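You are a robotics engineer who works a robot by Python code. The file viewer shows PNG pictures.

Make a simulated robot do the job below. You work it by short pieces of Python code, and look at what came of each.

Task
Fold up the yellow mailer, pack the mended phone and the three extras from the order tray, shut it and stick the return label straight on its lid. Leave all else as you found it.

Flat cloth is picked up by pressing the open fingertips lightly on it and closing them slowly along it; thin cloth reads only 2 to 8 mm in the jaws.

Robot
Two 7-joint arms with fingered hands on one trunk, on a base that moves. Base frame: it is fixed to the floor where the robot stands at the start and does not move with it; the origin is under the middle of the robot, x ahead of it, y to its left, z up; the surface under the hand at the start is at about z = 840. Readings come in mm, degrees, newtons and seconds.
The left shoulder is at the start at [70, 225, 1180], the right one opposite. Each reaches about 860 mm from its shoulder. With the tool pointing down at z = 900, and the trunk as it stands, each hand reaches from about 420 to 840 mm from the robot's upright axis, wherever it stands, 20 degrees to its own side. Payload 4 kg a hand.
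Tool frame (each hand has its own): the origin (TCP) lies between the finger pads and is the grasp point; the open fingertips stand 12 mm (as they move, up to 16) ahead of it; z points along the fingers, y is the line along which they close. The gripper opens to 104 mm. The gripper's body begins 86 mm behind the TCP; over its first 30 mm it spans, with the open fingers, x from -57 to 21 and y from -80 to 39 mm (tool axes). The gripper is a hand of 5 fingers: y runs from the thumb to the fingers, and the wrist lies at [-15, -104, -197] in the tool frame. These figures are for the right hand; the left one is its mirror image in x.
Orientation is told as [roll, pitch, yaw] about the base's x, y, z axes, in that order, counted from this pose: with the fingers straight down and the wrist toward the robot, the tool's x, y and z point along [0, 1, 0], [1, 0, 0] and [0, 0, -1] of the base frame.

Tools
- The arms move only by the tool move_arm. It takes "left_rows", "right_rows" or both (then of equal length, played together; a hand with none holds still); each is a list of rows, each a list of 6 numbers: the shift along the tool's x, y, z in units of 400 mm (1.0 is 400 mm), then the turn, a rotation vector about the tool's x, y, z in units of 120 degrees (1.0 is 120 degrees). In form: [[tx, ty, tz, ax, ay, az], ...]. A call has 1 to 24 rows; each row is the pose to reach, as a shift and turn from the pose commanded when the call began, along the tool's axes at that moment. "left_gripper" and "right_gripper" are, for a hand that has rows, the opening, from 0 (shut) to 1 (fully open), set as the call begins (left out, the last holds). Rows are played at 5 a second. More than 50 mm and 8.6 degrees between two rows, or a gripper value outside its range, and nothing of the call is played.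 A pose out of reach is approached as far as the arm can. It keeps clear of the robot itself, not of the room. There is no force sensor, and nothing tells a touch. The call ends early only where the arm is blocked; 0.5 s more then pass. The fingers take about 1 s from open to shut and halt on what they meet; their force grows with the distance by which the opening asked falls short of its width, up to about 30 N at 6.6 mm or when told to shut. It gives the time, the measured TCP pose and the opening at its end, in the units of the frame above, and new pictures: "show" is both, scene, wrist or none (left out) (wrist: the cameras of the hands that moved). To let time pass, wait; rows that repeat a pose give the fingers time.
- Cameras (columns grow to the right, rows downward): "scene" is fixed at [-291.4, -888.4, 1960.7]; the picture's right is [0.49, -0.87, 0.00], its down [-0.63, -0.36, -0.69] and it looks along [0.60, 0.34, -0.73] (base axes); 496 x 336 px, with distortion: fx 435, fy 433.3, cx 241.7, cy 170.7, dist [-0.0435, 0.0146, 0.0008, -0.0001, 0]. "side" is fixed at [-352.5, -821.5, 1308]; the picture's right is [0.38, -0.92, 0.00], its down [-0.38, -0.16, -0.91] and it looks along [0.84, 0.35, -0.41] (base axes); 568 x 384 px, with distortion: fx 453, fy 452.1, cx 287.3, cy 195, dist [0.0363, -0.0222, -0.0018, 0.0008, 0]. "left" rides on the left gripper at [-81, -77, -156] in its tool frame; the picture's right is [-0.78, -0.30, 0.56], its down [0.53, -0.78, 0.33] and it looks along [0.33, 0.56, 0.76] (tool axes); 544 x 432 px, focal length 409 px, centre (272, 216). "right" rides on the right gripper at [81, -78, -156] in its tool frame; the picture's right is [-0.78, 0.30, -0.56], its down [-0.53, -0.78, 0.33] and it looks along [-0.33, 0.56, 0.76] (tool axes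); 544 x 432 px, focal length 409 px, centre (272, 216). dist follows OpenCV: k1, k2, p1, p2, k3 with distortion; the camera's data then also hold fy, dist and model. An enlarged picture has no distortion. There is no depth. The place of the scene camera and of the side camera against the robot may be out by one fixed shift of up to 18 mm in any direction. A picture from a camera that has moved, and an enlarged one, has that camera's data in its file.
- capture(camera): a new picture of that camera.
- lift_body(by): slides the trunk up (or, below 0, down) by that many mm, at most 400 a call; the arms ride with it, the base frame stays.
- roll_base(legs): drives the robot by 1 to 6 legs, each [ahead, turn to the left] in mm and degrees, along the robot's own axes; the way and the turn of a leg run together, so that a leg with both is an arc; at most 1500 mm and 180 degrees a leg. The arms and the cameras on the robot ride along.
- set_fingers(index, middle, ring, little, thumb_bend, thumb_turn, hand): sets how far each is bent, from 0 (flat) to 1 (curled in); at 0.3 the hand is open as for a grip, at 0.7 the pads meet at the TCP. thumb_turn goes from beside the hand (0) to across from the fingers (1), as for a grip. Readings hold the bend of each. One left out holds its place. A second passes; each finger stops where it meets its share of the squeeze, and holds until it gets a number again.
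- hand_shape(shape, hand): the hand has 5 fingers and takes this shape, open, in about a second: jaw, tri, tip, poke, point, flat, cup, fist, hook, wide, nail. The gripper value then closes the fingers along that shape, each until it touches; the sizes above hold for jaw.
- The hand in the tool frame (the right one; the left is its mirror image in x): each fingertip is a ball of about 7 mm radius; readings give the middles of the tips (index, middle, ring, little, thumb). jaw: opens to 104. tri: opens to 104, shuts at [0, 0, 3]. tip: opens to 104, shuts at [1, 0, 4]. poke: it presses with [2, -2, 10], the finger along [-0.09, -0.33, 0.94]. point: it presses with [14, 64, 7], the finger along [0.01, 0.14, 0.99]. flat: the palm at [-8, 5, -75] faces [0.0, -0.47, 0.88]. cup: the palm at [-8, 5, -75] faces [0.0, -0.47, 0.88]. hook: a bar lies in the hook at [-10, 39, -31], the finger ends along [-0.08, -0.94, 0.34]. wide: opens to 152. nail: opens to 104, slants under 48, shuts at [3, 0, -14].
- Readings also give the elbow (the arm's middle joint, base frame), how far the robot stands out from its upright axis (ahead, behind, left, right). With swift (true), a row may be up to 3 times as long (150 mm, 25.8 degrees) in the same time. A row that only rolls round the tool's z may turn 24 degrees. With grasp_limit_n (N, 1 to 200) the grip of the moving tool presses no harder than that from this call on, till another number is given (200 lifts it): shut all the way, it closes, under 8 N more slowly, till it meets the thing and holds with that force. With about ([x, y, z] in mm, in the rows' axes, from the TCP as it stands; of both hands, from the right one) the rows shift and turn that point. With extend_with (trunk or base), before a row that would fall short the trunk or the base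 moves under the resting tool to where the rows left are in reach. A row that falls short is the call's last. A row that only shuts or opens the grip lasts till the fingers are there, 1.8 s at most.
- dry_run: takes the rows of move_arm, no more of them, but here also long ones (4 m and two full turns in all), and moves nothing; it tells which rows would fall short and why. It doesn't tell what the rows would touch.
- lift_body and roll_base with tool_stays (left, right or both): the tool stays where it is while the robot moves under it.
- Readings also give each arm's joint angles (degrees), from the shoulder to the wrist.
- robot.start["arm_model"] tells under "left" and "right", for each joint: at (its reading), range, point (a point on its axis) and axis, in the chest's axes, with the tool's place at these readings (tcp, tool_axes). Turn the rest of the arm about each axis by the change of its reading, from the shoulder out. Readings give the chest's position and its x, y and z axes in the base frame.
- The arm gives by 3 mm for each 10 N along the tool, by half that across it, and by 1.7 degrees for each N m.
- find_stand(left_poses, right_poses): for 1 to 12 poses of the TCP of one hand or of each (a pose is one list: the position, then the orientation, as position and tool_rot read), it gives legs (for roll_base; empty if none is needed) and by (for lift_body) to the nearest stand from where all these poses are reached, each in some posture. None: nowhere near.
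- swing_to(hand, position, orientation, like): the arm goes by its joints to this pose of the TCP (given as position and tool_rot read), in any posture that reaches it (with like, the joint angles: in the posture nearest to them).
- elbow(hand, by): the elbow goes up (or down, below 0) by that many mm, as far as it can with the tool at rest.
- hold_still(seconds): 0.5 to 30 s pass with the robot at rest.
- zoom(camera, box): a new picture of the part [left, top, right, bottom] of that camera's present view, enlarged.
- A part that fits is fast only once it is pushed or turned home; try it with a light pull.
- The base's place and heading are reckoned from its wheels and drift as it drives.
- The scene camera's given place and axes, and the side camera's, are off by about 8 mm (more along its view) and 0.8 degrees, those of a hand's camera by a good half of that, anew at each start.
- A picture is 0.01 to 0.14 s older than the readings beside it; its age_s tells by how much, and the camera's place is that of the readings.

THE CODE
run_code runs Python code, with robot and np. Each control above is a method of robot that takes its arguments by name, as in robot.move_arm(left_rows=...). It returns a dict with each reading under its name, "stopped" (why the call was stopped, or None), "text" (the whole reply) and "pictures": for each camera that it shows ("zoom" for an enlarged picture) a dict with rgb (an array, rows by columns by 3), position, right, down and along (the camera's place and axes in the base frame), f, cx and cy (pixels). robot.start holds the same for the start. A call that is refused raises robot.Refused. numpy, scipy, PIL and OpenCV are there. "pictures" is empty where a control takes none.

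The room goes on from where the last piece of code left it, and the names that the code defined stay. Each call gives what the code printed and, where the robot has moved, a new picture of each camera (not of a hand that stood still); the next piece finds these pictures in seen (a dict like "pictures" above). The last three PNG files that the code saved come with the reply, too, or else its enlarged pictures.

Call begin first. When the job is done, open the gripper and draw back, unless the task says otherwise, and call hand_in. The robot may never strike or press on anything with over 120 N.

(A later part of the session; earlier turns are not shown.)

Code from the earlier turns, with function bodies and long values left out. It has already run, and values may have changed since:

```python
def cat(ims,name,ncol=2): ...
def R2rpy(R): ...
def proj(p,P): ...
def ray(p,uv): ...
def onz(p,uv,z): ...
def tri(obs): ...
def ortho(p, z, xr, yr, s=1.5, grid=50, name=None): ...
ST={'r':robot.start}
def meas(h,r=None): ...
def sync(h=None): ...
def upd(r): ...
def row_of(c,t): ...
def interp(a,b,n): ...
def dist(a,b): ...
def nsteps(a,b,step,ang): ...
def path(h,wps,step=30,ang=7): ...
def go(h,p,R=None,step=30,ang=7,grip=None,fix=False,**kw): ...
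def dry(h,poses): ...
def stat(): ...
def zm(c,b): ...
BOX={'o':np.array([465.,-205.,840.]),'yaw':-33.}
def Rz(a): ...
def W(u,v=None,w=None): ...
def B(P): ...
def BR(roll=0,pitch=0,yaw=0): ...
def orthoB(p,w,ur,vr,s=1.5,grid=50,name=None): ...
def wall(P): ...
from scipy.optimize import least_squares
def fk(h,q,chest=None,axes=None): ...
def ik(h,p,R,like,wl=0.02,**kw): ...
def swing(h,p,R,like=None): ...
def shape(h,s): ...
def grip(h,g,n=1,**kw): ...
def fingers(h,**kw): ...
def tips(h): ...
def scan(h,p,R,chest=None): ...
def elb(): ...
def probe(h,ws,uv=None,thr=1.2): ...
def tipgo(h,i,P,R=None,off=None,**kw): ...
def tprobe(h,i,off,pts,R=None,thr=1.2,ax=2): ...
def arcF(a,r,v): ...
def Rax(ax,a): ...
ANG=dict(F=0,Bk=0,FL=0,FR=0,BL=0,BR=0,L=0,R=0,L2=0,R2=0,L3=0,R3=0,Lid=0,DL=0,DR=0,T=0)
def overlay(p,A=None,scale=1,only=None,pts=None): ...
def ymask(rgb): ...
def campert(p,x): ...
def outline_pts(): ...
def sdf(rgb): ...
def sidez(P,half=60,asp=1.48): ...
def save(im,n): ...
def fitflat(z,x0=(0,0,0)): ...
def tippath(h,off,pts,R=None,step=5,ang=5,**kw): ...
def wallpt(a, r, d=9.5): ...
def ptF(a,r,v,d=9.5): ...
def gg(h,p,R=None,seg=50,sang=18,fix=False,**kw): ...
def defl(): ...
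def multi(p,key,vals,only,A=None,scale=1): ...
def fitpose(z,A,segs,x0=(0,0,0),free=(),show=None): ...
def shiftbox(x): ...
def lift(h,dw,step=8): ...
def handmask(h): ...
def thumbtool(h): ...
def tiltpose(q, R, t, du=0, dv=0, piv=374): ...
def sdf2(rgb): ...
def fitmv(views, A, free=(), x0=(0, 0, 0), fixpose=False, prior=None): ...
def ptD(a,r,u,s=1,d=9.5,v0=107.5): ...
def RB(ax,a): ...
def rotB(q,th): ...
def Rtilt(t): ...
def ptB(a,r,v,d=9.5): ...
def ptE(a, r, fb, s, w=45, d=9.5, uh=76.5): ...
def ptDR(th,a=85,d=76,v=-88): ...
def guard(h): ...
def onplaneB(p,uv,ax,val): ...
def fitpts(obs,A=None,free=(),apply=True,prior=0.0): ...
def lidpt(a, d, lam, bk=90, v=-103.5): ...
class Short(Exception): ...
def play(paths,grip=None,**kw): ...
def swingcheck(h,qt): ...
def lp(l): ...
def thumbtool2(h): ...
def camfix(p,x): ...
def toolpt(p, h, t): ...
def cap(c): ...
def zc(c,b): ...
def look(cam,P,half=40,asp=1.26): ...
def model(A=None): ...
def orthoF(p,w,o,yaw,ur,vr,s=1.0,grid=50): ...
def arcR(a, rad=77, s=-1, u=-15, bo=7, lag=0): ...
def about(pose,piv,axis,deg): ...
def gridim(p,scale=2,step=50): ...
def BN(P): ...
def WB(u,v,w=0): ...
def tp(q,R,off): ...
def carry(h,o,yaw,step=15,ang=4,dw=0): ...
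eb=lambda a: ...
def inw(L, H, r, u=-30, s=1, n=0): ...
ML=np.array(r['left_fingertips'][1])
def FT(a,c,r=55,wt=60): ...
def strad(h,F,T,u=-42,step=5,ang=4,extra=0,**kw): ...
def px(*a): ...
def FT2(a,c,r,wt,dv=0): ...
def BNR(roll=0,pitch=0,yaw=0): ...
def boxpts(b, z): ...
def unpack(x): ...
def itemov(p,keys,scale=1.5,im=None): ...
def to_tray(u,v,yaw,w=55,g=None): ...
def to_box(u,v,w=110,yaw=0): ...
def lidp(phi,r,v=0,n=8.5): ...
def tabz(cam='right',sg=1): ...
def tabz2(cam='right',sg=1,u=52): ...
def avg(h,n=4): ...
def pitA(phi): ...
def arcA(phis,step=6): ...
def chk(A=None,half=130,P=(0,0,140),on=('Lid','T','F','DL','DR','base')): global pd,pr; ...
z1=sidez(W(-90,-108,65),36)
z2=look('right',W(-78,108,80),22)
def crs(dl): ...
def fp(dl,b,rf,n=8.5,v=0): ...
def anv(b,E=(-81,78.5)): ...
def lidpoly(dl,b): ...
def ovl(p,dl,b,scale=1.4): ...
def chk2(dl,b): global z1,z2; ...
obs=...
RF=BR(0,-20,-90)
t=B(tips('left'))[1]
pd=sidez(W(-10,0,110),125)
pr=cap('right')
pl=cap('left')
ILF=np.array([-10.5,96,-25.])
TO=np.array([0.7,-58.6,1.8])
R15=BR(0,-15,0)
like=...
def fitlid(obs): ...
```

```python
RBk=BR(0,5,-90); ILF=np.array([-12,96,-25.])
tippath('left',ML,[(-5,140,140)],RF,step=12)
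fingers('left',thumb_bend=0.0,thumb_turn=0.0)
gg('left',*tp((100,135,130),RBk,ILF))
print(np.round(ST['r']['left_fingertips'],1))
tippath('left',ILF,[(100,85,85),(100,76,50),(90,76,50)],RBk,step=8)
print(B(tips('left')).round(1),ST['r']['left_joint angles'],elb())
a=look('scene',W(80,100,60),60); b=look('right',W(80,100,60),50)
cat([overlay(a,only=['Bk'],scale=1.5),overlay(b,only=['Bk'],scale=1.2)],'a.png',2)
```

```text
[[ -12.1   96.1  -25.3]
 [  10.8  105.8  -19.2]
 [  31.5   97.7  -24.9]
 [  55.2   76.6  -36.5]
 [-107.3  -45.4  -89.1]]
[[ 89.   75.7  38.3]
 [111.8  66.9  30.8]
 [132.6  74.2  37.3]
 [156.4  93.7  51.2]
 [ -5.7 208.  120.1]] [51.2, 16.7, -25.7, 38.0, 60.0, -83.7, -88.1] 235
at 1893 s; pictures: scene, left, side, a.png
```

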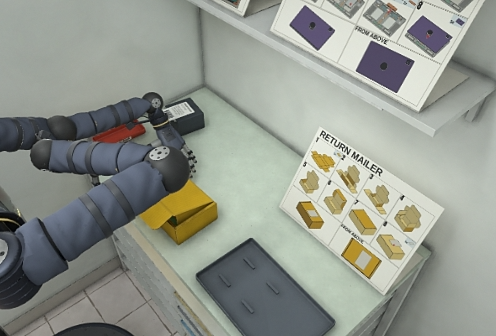

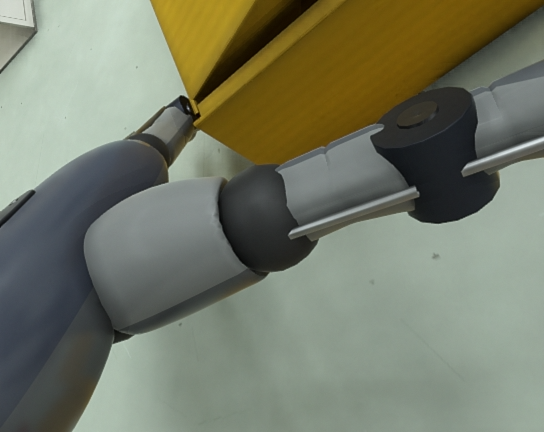

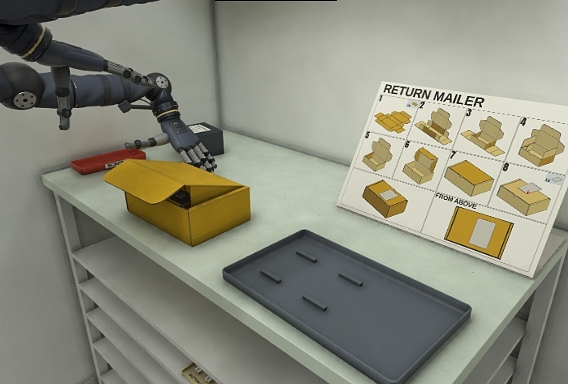

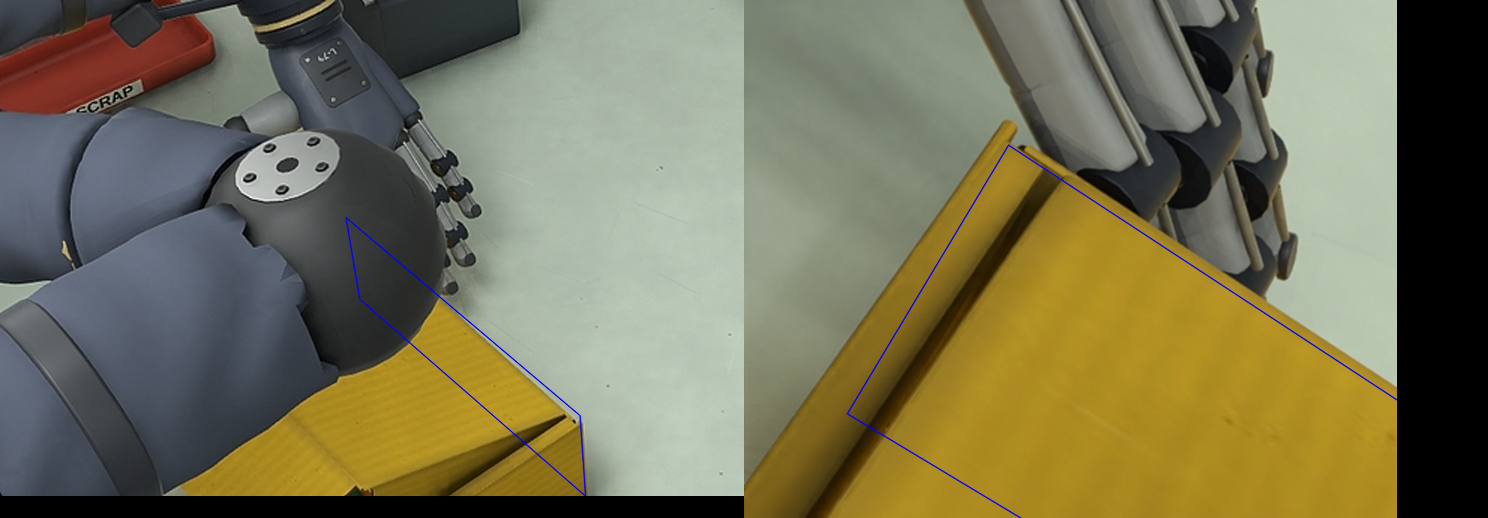

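```python
sync('left'); sync('right')
tippath('left',ILF,[(90,76,50),(86,76,50)],RBk,step=4)
print(B(tips('left'))[0].round(1))
gg('right',*tp((-135,50,175),R15,TO))
tippath('right',TO,[fp(19,40,59,n=16,v=50)],R15,step=10)
print(B(tips('right')).round(1),np.round(fp(19,40,59,n=16,v=50),1),ST['r']['right_joint angles'],B(ST['r']['right_elbow']).round())
chk2(19,40)
```

```text
[86.3 76.2 49.4]
[[  11.7   59.6  189.1]
 [  22.8   38.8  186.3]
 [  14.2   16.3  189. ]
 [  -9.8   -4.6  194.9]
 [-130.7   50.3  123.8]] [-129.1   50.   121.6] [84.0, -1.5, -113.6, 107.0, 28.7, -91.4, 117.8] [-149. -245.  415.]
at 1899 s; pictures: scene, right, left, side, a.png
```

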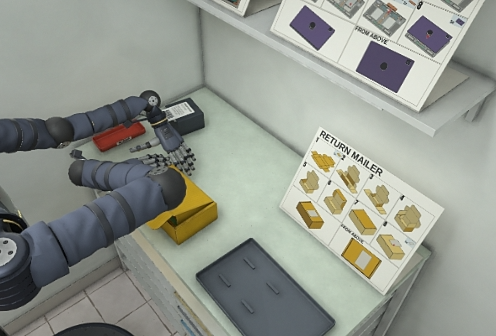

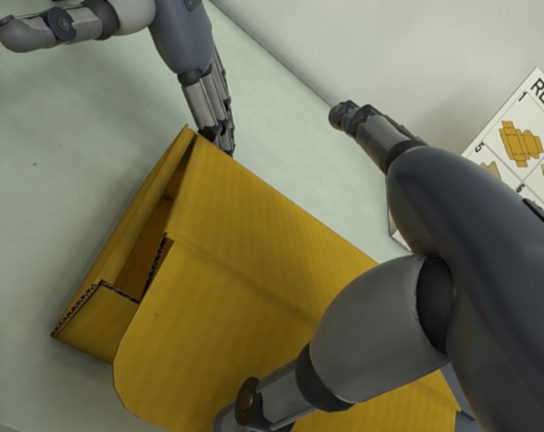

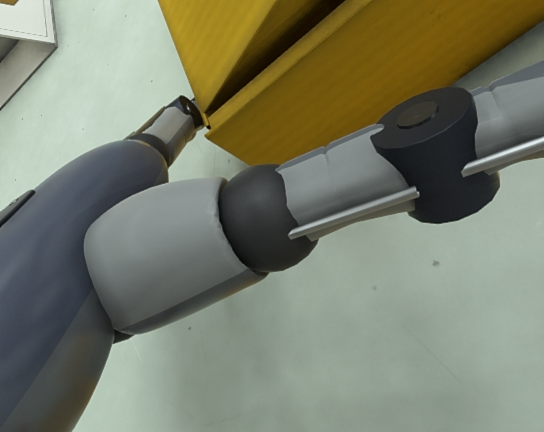

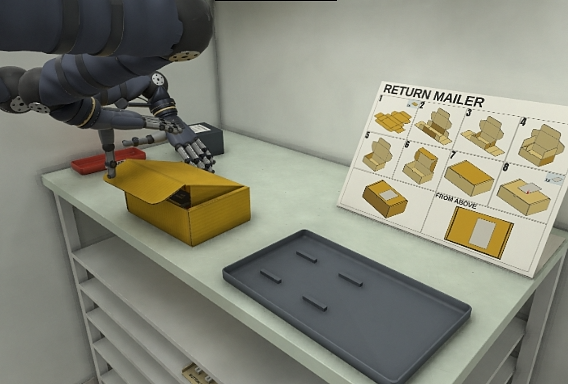

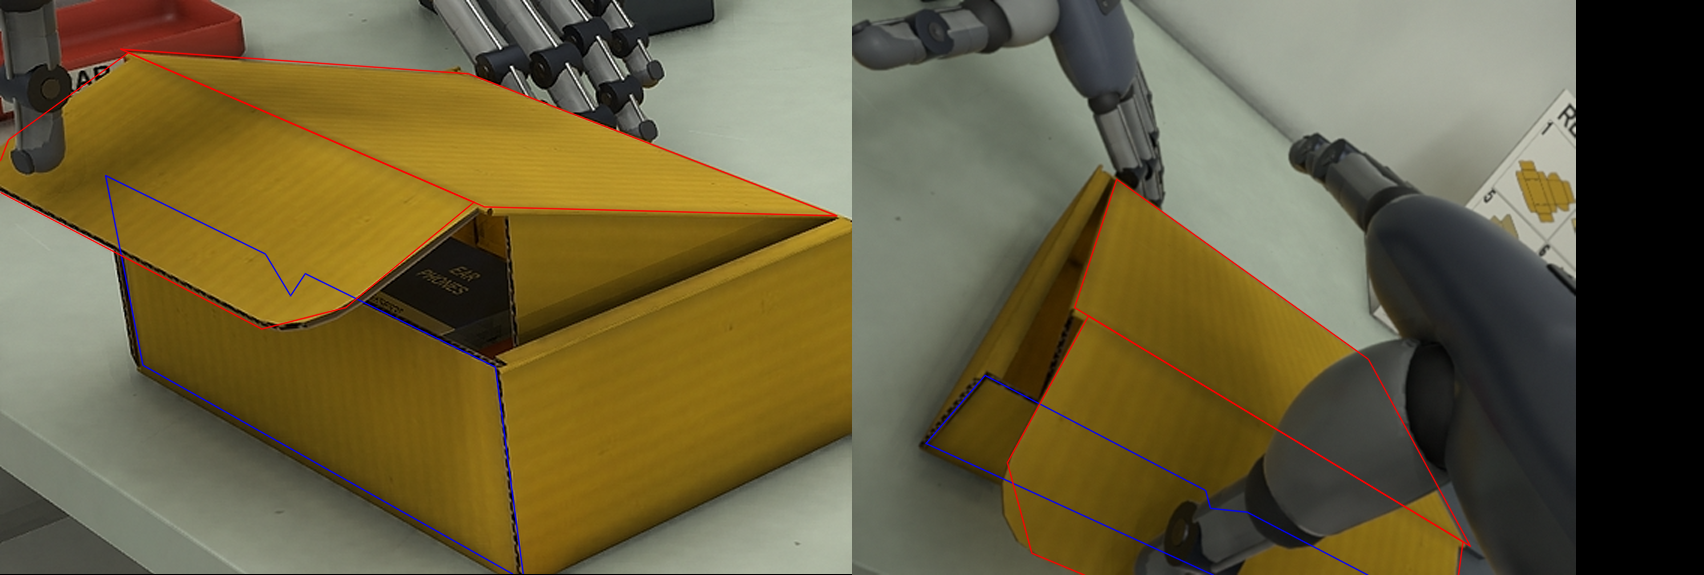

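```python
VV=50
tippath('right',TO,[fp(dl,b,rf,n=n,v=VV) for dl,b,rf,n in [(19,40,59,8.5),(13,46,58,8),(8,54,57,7.5),(7,62,56,6.5),(9,71,55,6),(13,80,54,6)]],R15,step=4)
print(B(tips('right'))[4].round(1),np.round(fp(13,80,54,v=VV),1),np.round(ST['r']['right_fingertips'][4],1),B(tips('left'))[0].round(1))
chk2(13,80)
```

```text
[-103.    49.5   68.1] [-101.5   50.    66.2] [  0.1 -61.1   0.9] [85.3 75.  47.9]
at 1905 s; pictures: scene, right, side, a.png
```

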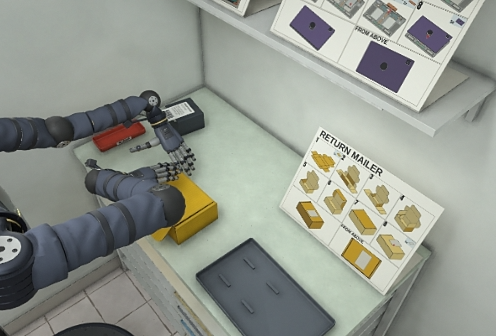

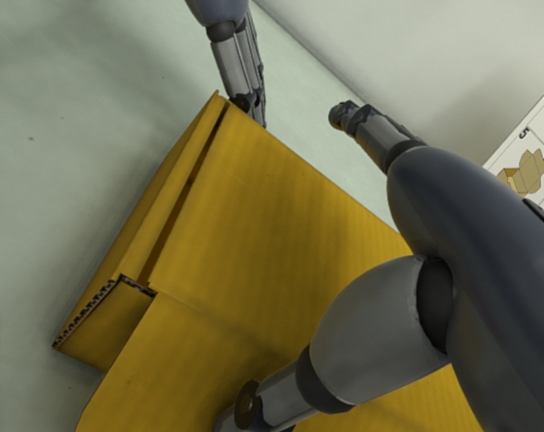

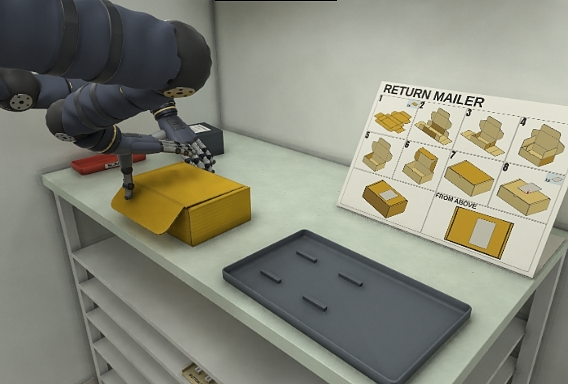

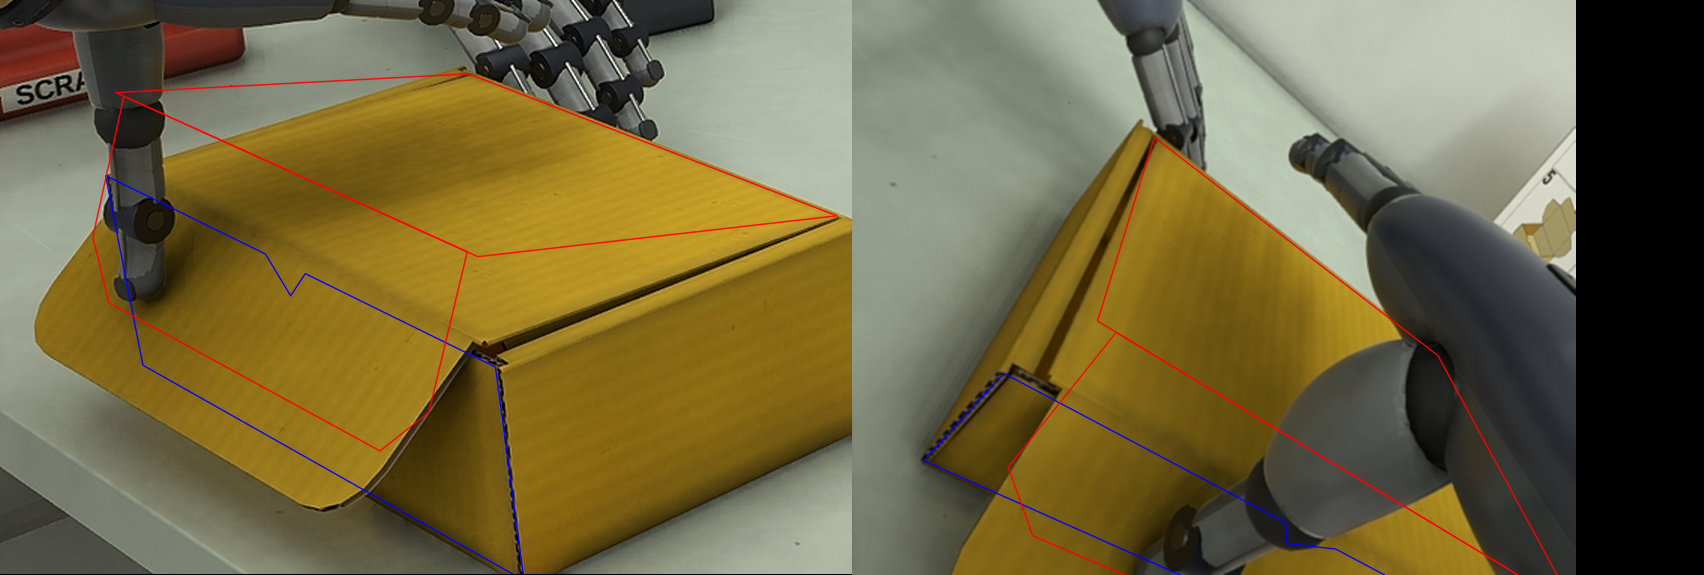

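```python
R22=BR(0,-22,0)
def edge(dl,b,s=10,a=7,du=2,v=None):
    T=fp(dl,b,71,n=1.5); a=np.radians(a)
    return (T[0]-7.5*np.cos(a)+s*np.sin(a)+du, VV if v is None else v, T[2]-7.5*np.sin(a)-s*np.cos(a))
pts=[fp(2.8,50,40,n=7.5,v=VV),fp(3,53,55,n=7.5,v=VV),fp(3.5,57,70,n=7.5,v=VV),edge(3.5,58,s=4),edge(4,59,s=11)]
print(np.round(pts,1))
tippath('right',TO,pts,[BR(0,-17,0),BR(0,-20,0),R22,R22,R22],step=4)
print(B(tips('right')).round(1),np.round(ST['r']['right_fingertips'][4],1),ST['r']['right_joint angles'])
def chk3(dl,b):
    global z1,z2
    z1=sidez(W(-90,-20,75),85); z2=cap('right')
    cat([ovl(z1,dl,b,1.5),ovl(z2,dl,b,1.33)],'a.png',2)
chk3(4,59)
```

```text
[[-109.    50.    61.6]
 [-117.4   50.    49.1]
 [-123.9   50.    35.9]
 [-123.6   50.    25.9]
 [-122.2   50.    19.9]]
[[   9.9   59.2  107.3]
 [  21.3   38.5  105.7]
 [  12.5   16.   107.2]
 [ -11.9   -5.1  110.1]
 [-127.9   49.2   24.1]] [  0.  -62.8   1.5] [64.9, -1.1, -117.1, 95.2, 4.9, -90.9, 116.2]
at 1908 s; pictures: scene, right, side, a.png
```

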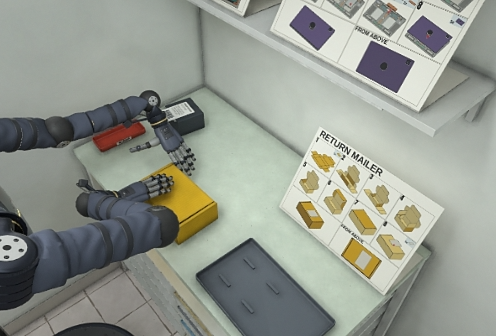

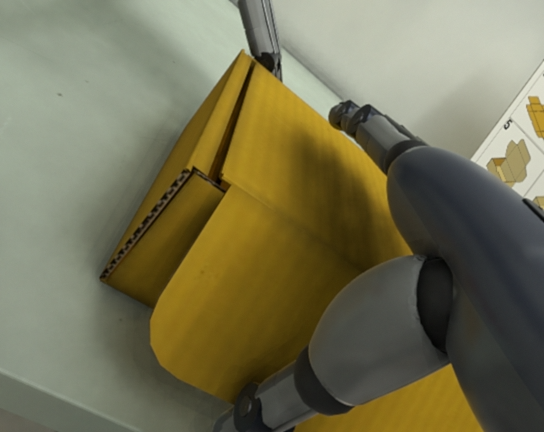

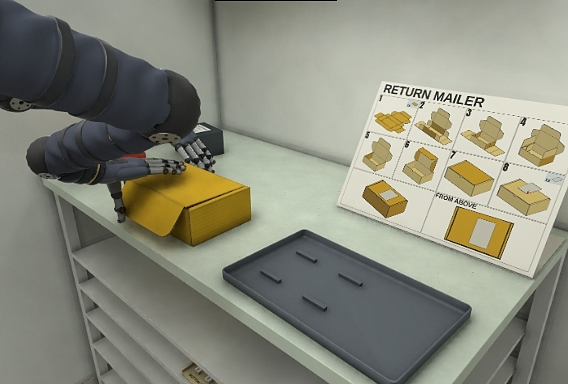

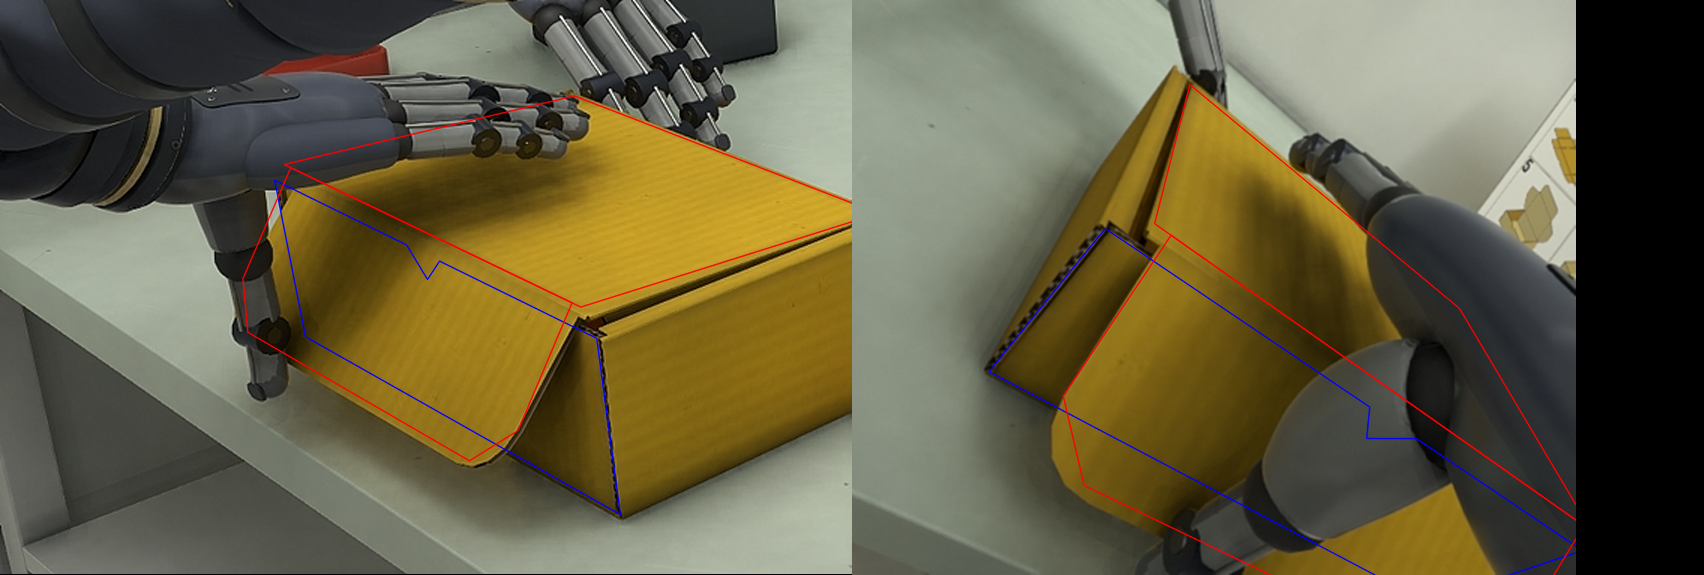

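```python
pts=[edge(dl,b,s=14,du=5) for dl,b in [(6,58),(10,65),(14,73),(18,81)]]
print(np.round(pts,1))
tippath('right',TO,pts,R22,step=4)
print(B(tips('right'))[4].round(1),np.round(ST['r']['right_fingertips'][4],1),B(tips('left'))[0].round(1))
chk3(18,81)
```

```text
[[-121.3   50.    24.5]
 [-116.9   50.    32.7]
 [-110.6   50.    40.3]
 [-103.4   50.    47.9]]
[-114.    50.6   51. ] [  0.3 -65.4   0.3] [88.7 75.5 48.4]
at 1911 s; pictures: scene, right, side, a.png
```

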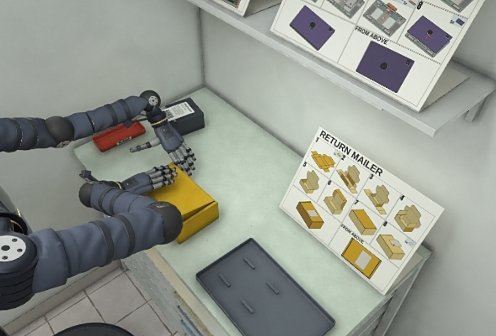

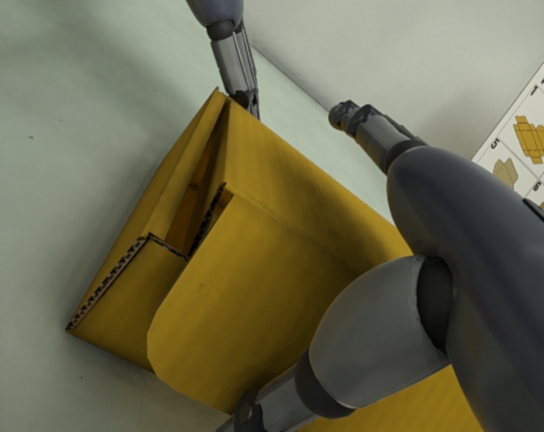

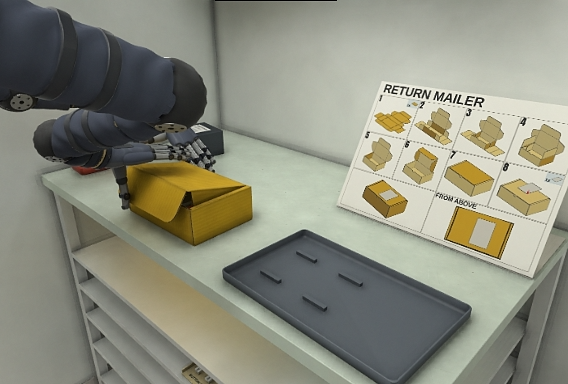

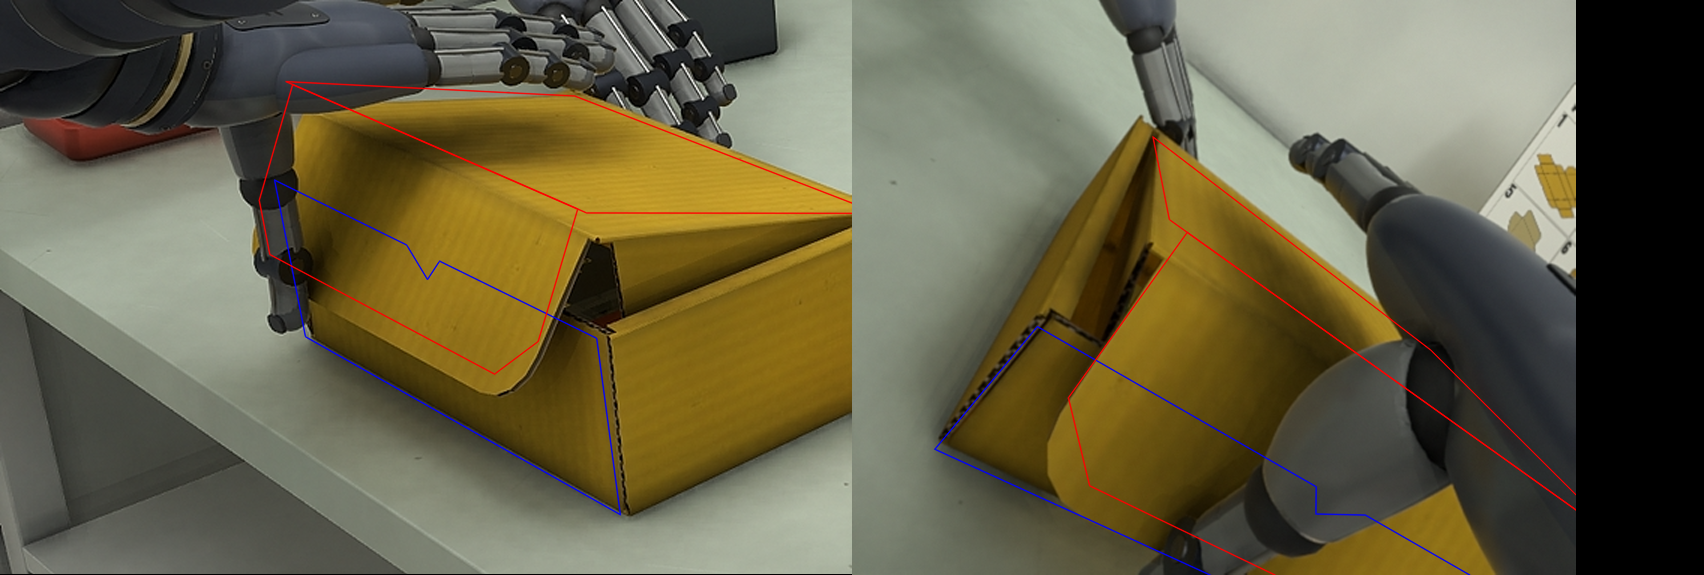

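```python
def fitall(obs,x0=(0,0,0,20,80),apply=True):
    def f(x):
        M=model({'F':x[5]}); LP=lidpoly(x[3],x[4]); M['l']=LP[0]; M['t']=LP[1]; out=[]
        for p,key,uv in obs:
            Pw=W(Rz(x[2])@M[key[0]][key[1]]+[x[0],x[1],0]); sc=((Pw-p['position'])@p['along'])/p['f']
            if len(key)==3:
                Q=W(Rz(x[2])@M[key[0]][key[2]]+[x[0],x[1],0]); a=proj(p,Pw); d=proj(p,Q)-a; d/=np.linalg.norm(d); e=np.array(uv)-a
                out.append(np.array([(e[0]*d[1]-e[1]*d[0])*sc,0]))
            else: out.append((proj(p,Pw)-np.array(uv))*sc)
        return np.concatenate(out+[[0.3*(x[5]-88)]])
    s=least_squares(f,list(x0)+[88],loss='soft_l1',f_scale=2); print('fit',s.x.round(1),s.fun[:-1].reshape(-1,2).round(1).tolist())
    if apply: shiftbox(s.x[:3]); ANG['F']=s.x[5]
    return s.x
S1_=lambda x,y: np.array([x,y])/1.5
S2_=lambda x,y: np.array([x-852,y])/1.33
x=fitall([(z1,('F',0),S1_(624,512)),(z1,('F',1),S1_(609,331)),(z1,('l',1),S1_(598,241)),(z1,('t',2,3),S1_(400,350)),(z1,('t',0,1),S1_(556,322)),
(z2,('F',6),S2_(947,439)),(z2,('F',5),S2_(1053,314)),(z2,('l',2),S2_(1152,243)),(z2,('l',3),S2_(1156,135)),(z2,('t',5,4),S2_(1085,370))])
print(B(tips('right'))[4].round(1),np.round(fp(x[3],x[4],71,1.5),1),B(tips('left'))[0].round(1))
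cat([ovl(z1,x[3],x[4],1.5),ovl(z2,x[3],x[4],1.33)],'a.png',2)
```

```text
fit [ 4.7 -1.6 -0.3 13.6 73.4 89.5] [[2.6, -0.1], [0.5, 1.3], [-1.6, -0.3], [1.0, 0.0], [0.4, 0.0], [-0.6, -0.3], [-1.2, -0.3], [-0.8, 0.9], [0.9, 0.2], [-0.6, 0.0]]
[-119.    51.6   51. ] [-109.3    0.    53.6] [83.6 77.6 48.4]
at 1911 s; pictures: a.png
```

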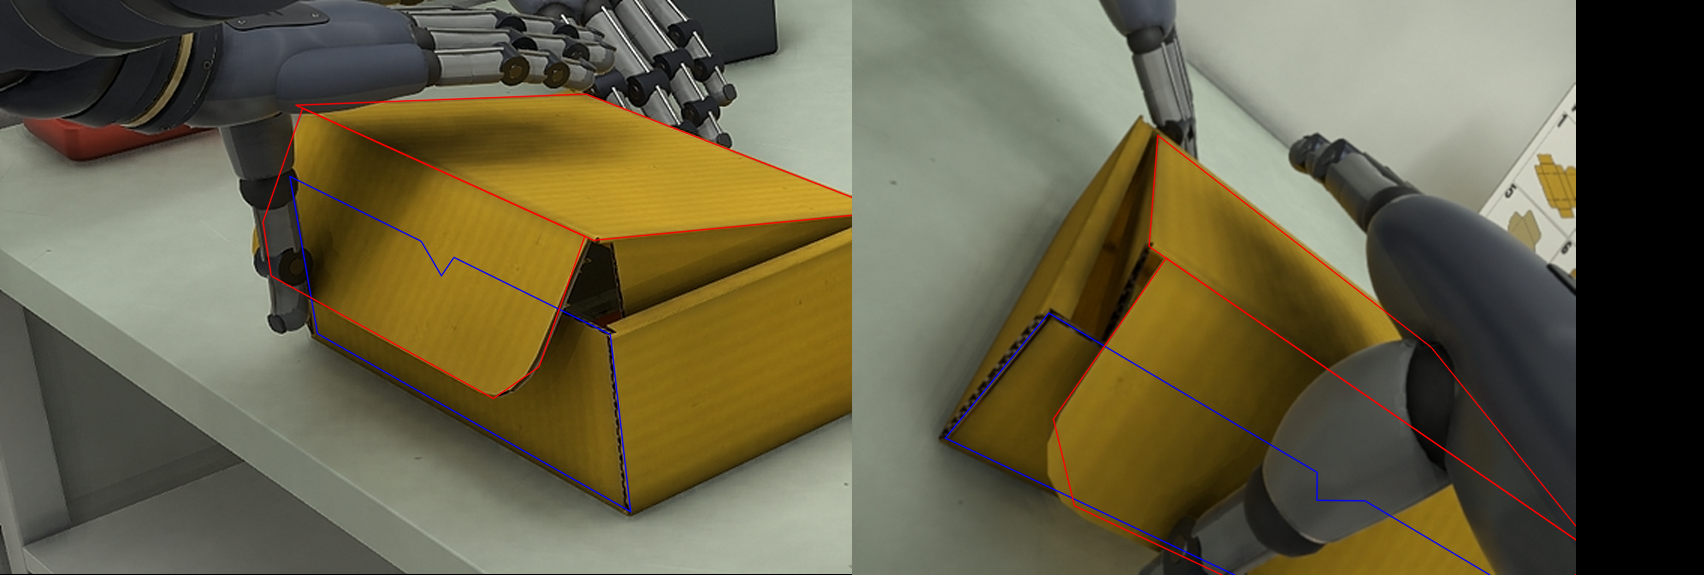

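```python
def edge2(dl,b,o=(1.2,-7)):
    T=fp(dl,b,71,n=1.5); return (T[0]+o[0],VV,T[2]+o[1])
pts=[edge2(dl,b) for dl,b in [(18,81),(23,89),(28,95),(33,100)]]
print(np.round(pts,1))
tippath('right',TO,pts,R22,step=5)
print(B(tips('right'))[4].round(1),np.round(ST['r']['right_fingertips'][4],1),B(tips('left'))[0].round(1))
def chk3(dl,b):
    global z1,z2
    z1=sidez(W(-70,-20,95),85); z2=cap('right')
    cat([ovl(z1,dl,b,1.5),ovl(z2,dl,b,1.33)],'a.png',2)
chk3(33,100)
```

```text
[[-101.5   50.    55.7]
 [ -93.5   50.    66.4]
 [ -86.7   50.    77.9]
 [ -80.    50.    89.2]]
[-87.9  50.1  90.4] [  0.3 -65.4   0.3] [83.7 77.6 48.4]
at 1913 s; pictures: scene, right, side, a.png
```

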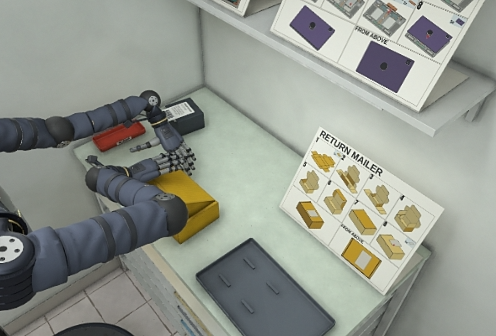

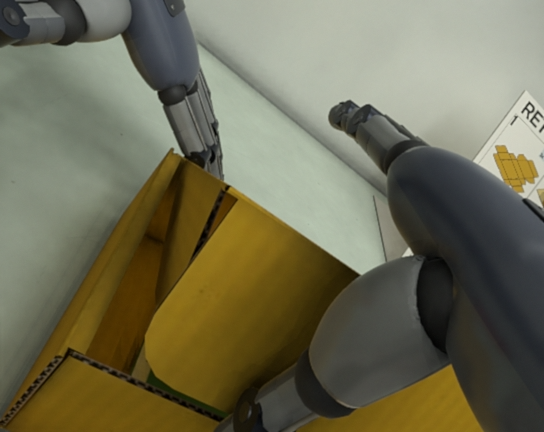

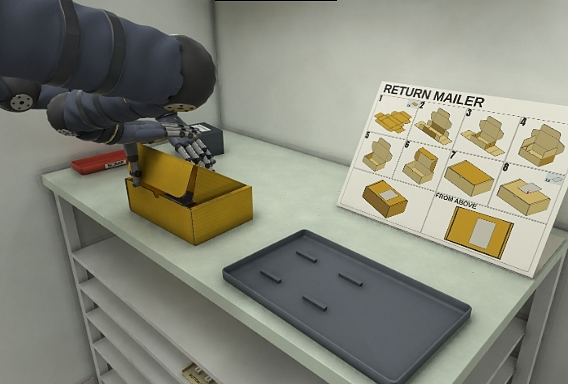

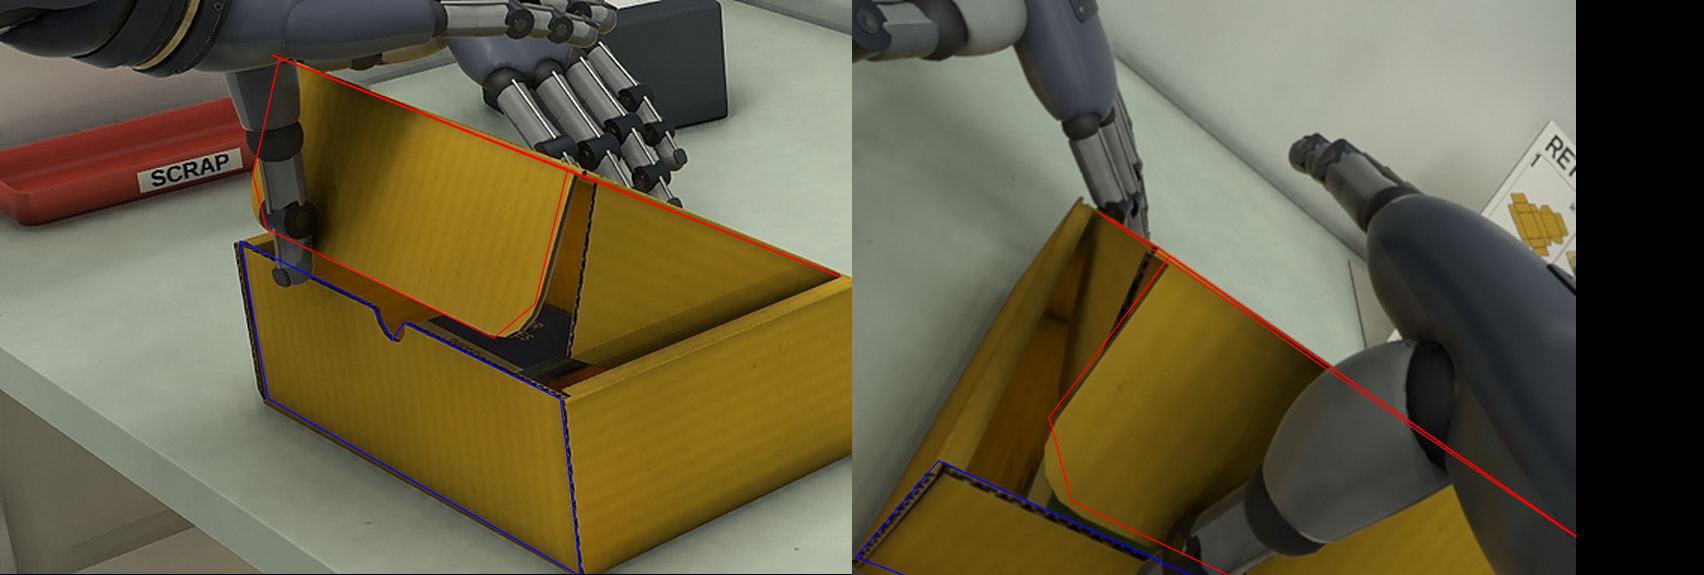

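```python
tippath('right',TO,[(-70.5,VV,88.5)],R22,step=3)
print(B(tips('right'))[4].round(1),np.round(ST['r']['right_fingertips'][4],1),B(tips('left'))[0].round(1))
z1=sidez(W(-65,-85,110),45); z2=cap('right'); z3=look('right',W(-70,85,88),28)
cat([ovl(z1,32.5,107,1.5),ovl(z2,32.5,107,1.33),ovl(z3,32.5,107,1.33)],'a.png',2)
```

```text
[-79.9  50.   90.7] [  0.3 -64.8  -0.1] [83.7 77.7 48.4]
at 1915 s; pictures: scene, right, side, a.png
```

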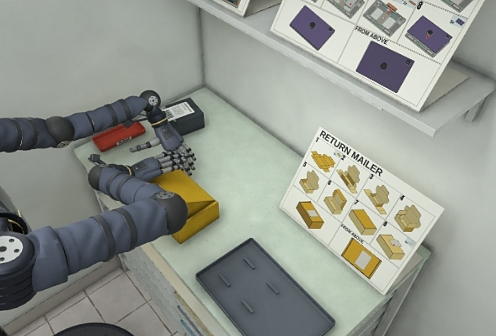

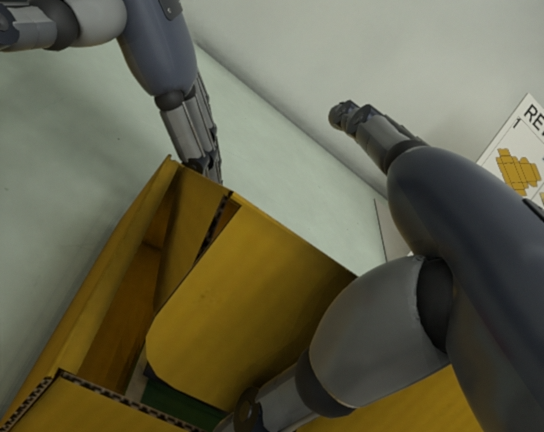

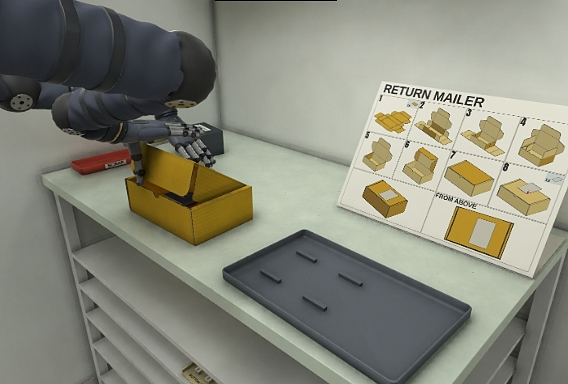

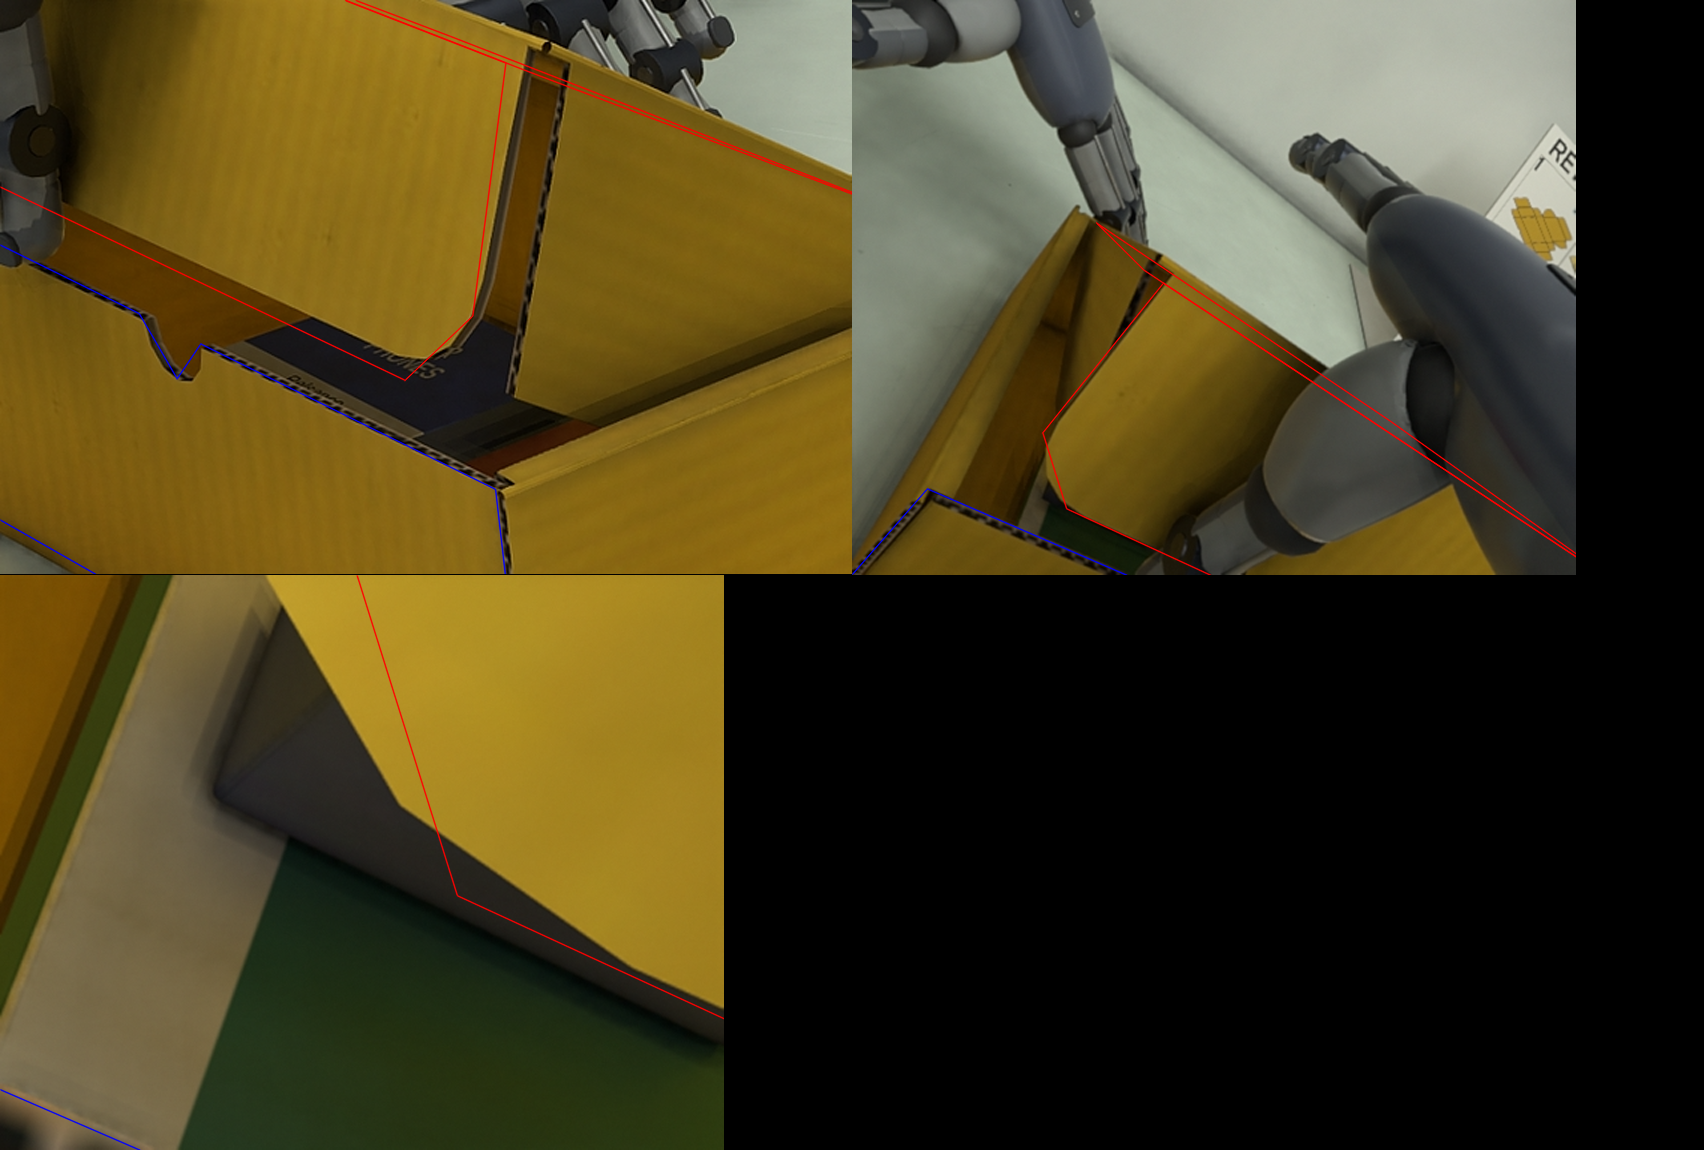

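```python
tippath('right',TO,[(-68.5,VV,88)],R22,step=2)
ims=[]
for bnd in [0.42,0.5]:
    fingers('right',index=bnd,middle=bnd,ring=bnd)
    print(B(tips('right'))[[0,1,2,4]].round(1).tolist(),ST['r']['right_bend'])
    z1=sidez(W(-65,-50,105),60); z2=cap('right'); ims+=[gridim(z1,1.4),gridim(z2,1.25)]
cat(ims,'a.png',2)
```

```text
[[31.4, 54.9, 128.9], [39.8, 38.0, 126.8], [35.9, 21.9, 131.1], [-76.1, 50.2, 89.8]] [0.37, 0.29, 0.32, 0.01, 0.19, 0.97]
[[8.1, 55.1, 120.0], [12.6, 37.3, 121.7], [13.6, 20.9, 124.7], [-75.6, 48.2, 88.9]] [0.56, 0.52, 0.5, 0.01, 0.3, 0.97]
at 1918 s; pictures: scene, right, side, a.png
```

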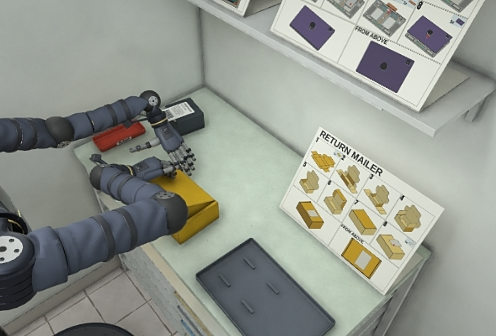

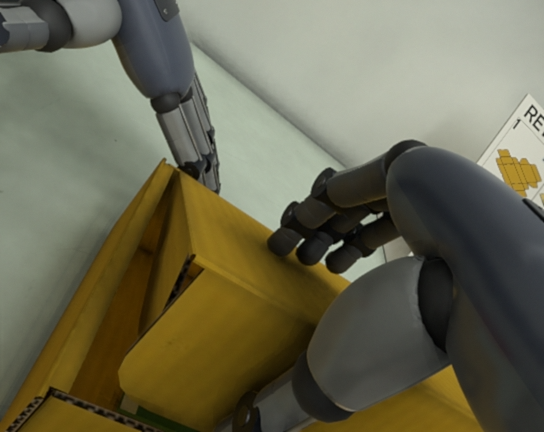

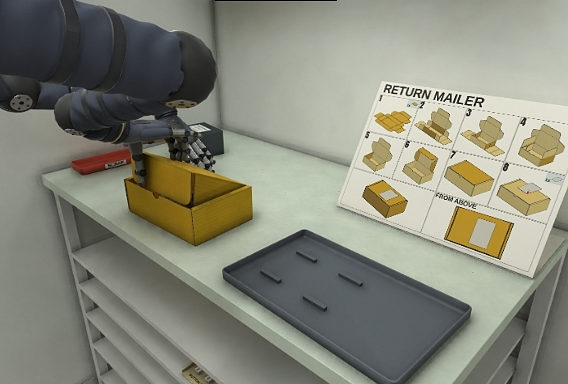

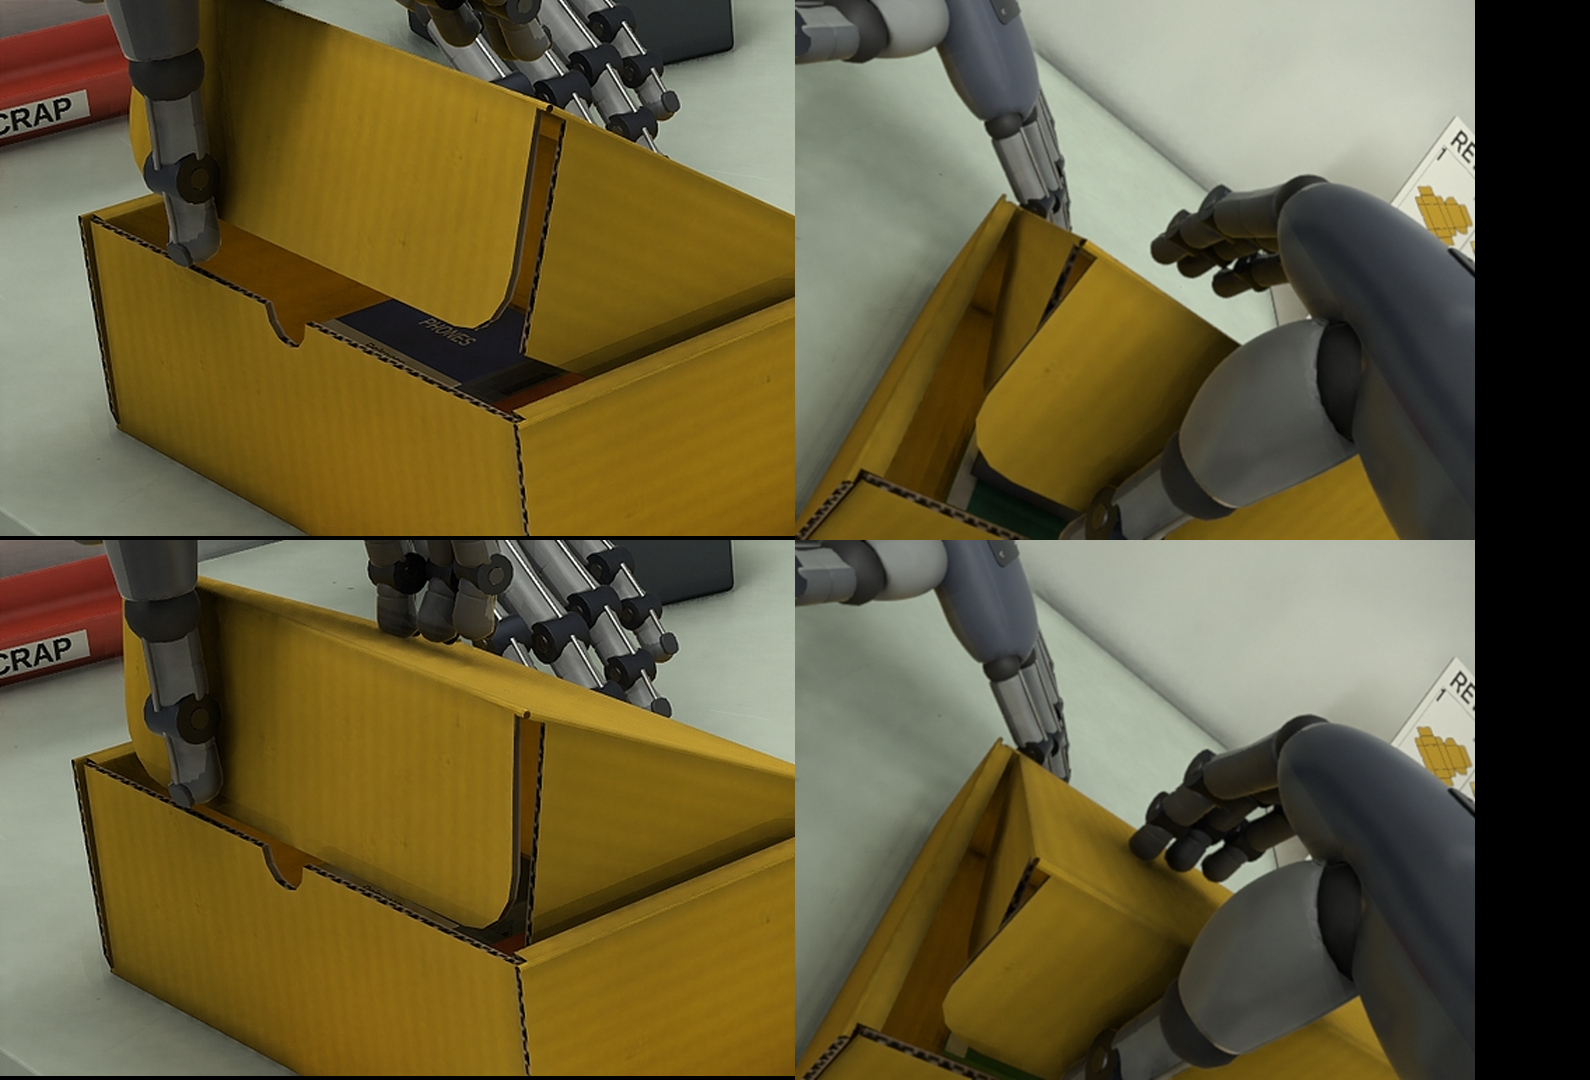

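```python
tippath('right',TO,[(-71,VV,87.5)],R22,step=2)
fingers('right',index=0.62,middle=0.64,ring=0.62)
print(B(tips('right'))[[0,1,2,4]].round(1).tolist(),ST['r']['right_bend'])
z1=sidez(W(-65,-50,95),60); z2=cap('right')
cat([gridim(z1,1.4),gridim(z2,1.25)],'a.png',2)
```

```text
[[-8.2, 55.5, 116.1], [-8.5, 39.3, 115.4], [-3.8, 21.9, 121.0], [-79.8, 48.3, 90.4]] [0.66, 0.68, 0.62, 0.01, 0.3, 0.97]
at 1920 s; pictures: scene, right, side, a.png
```

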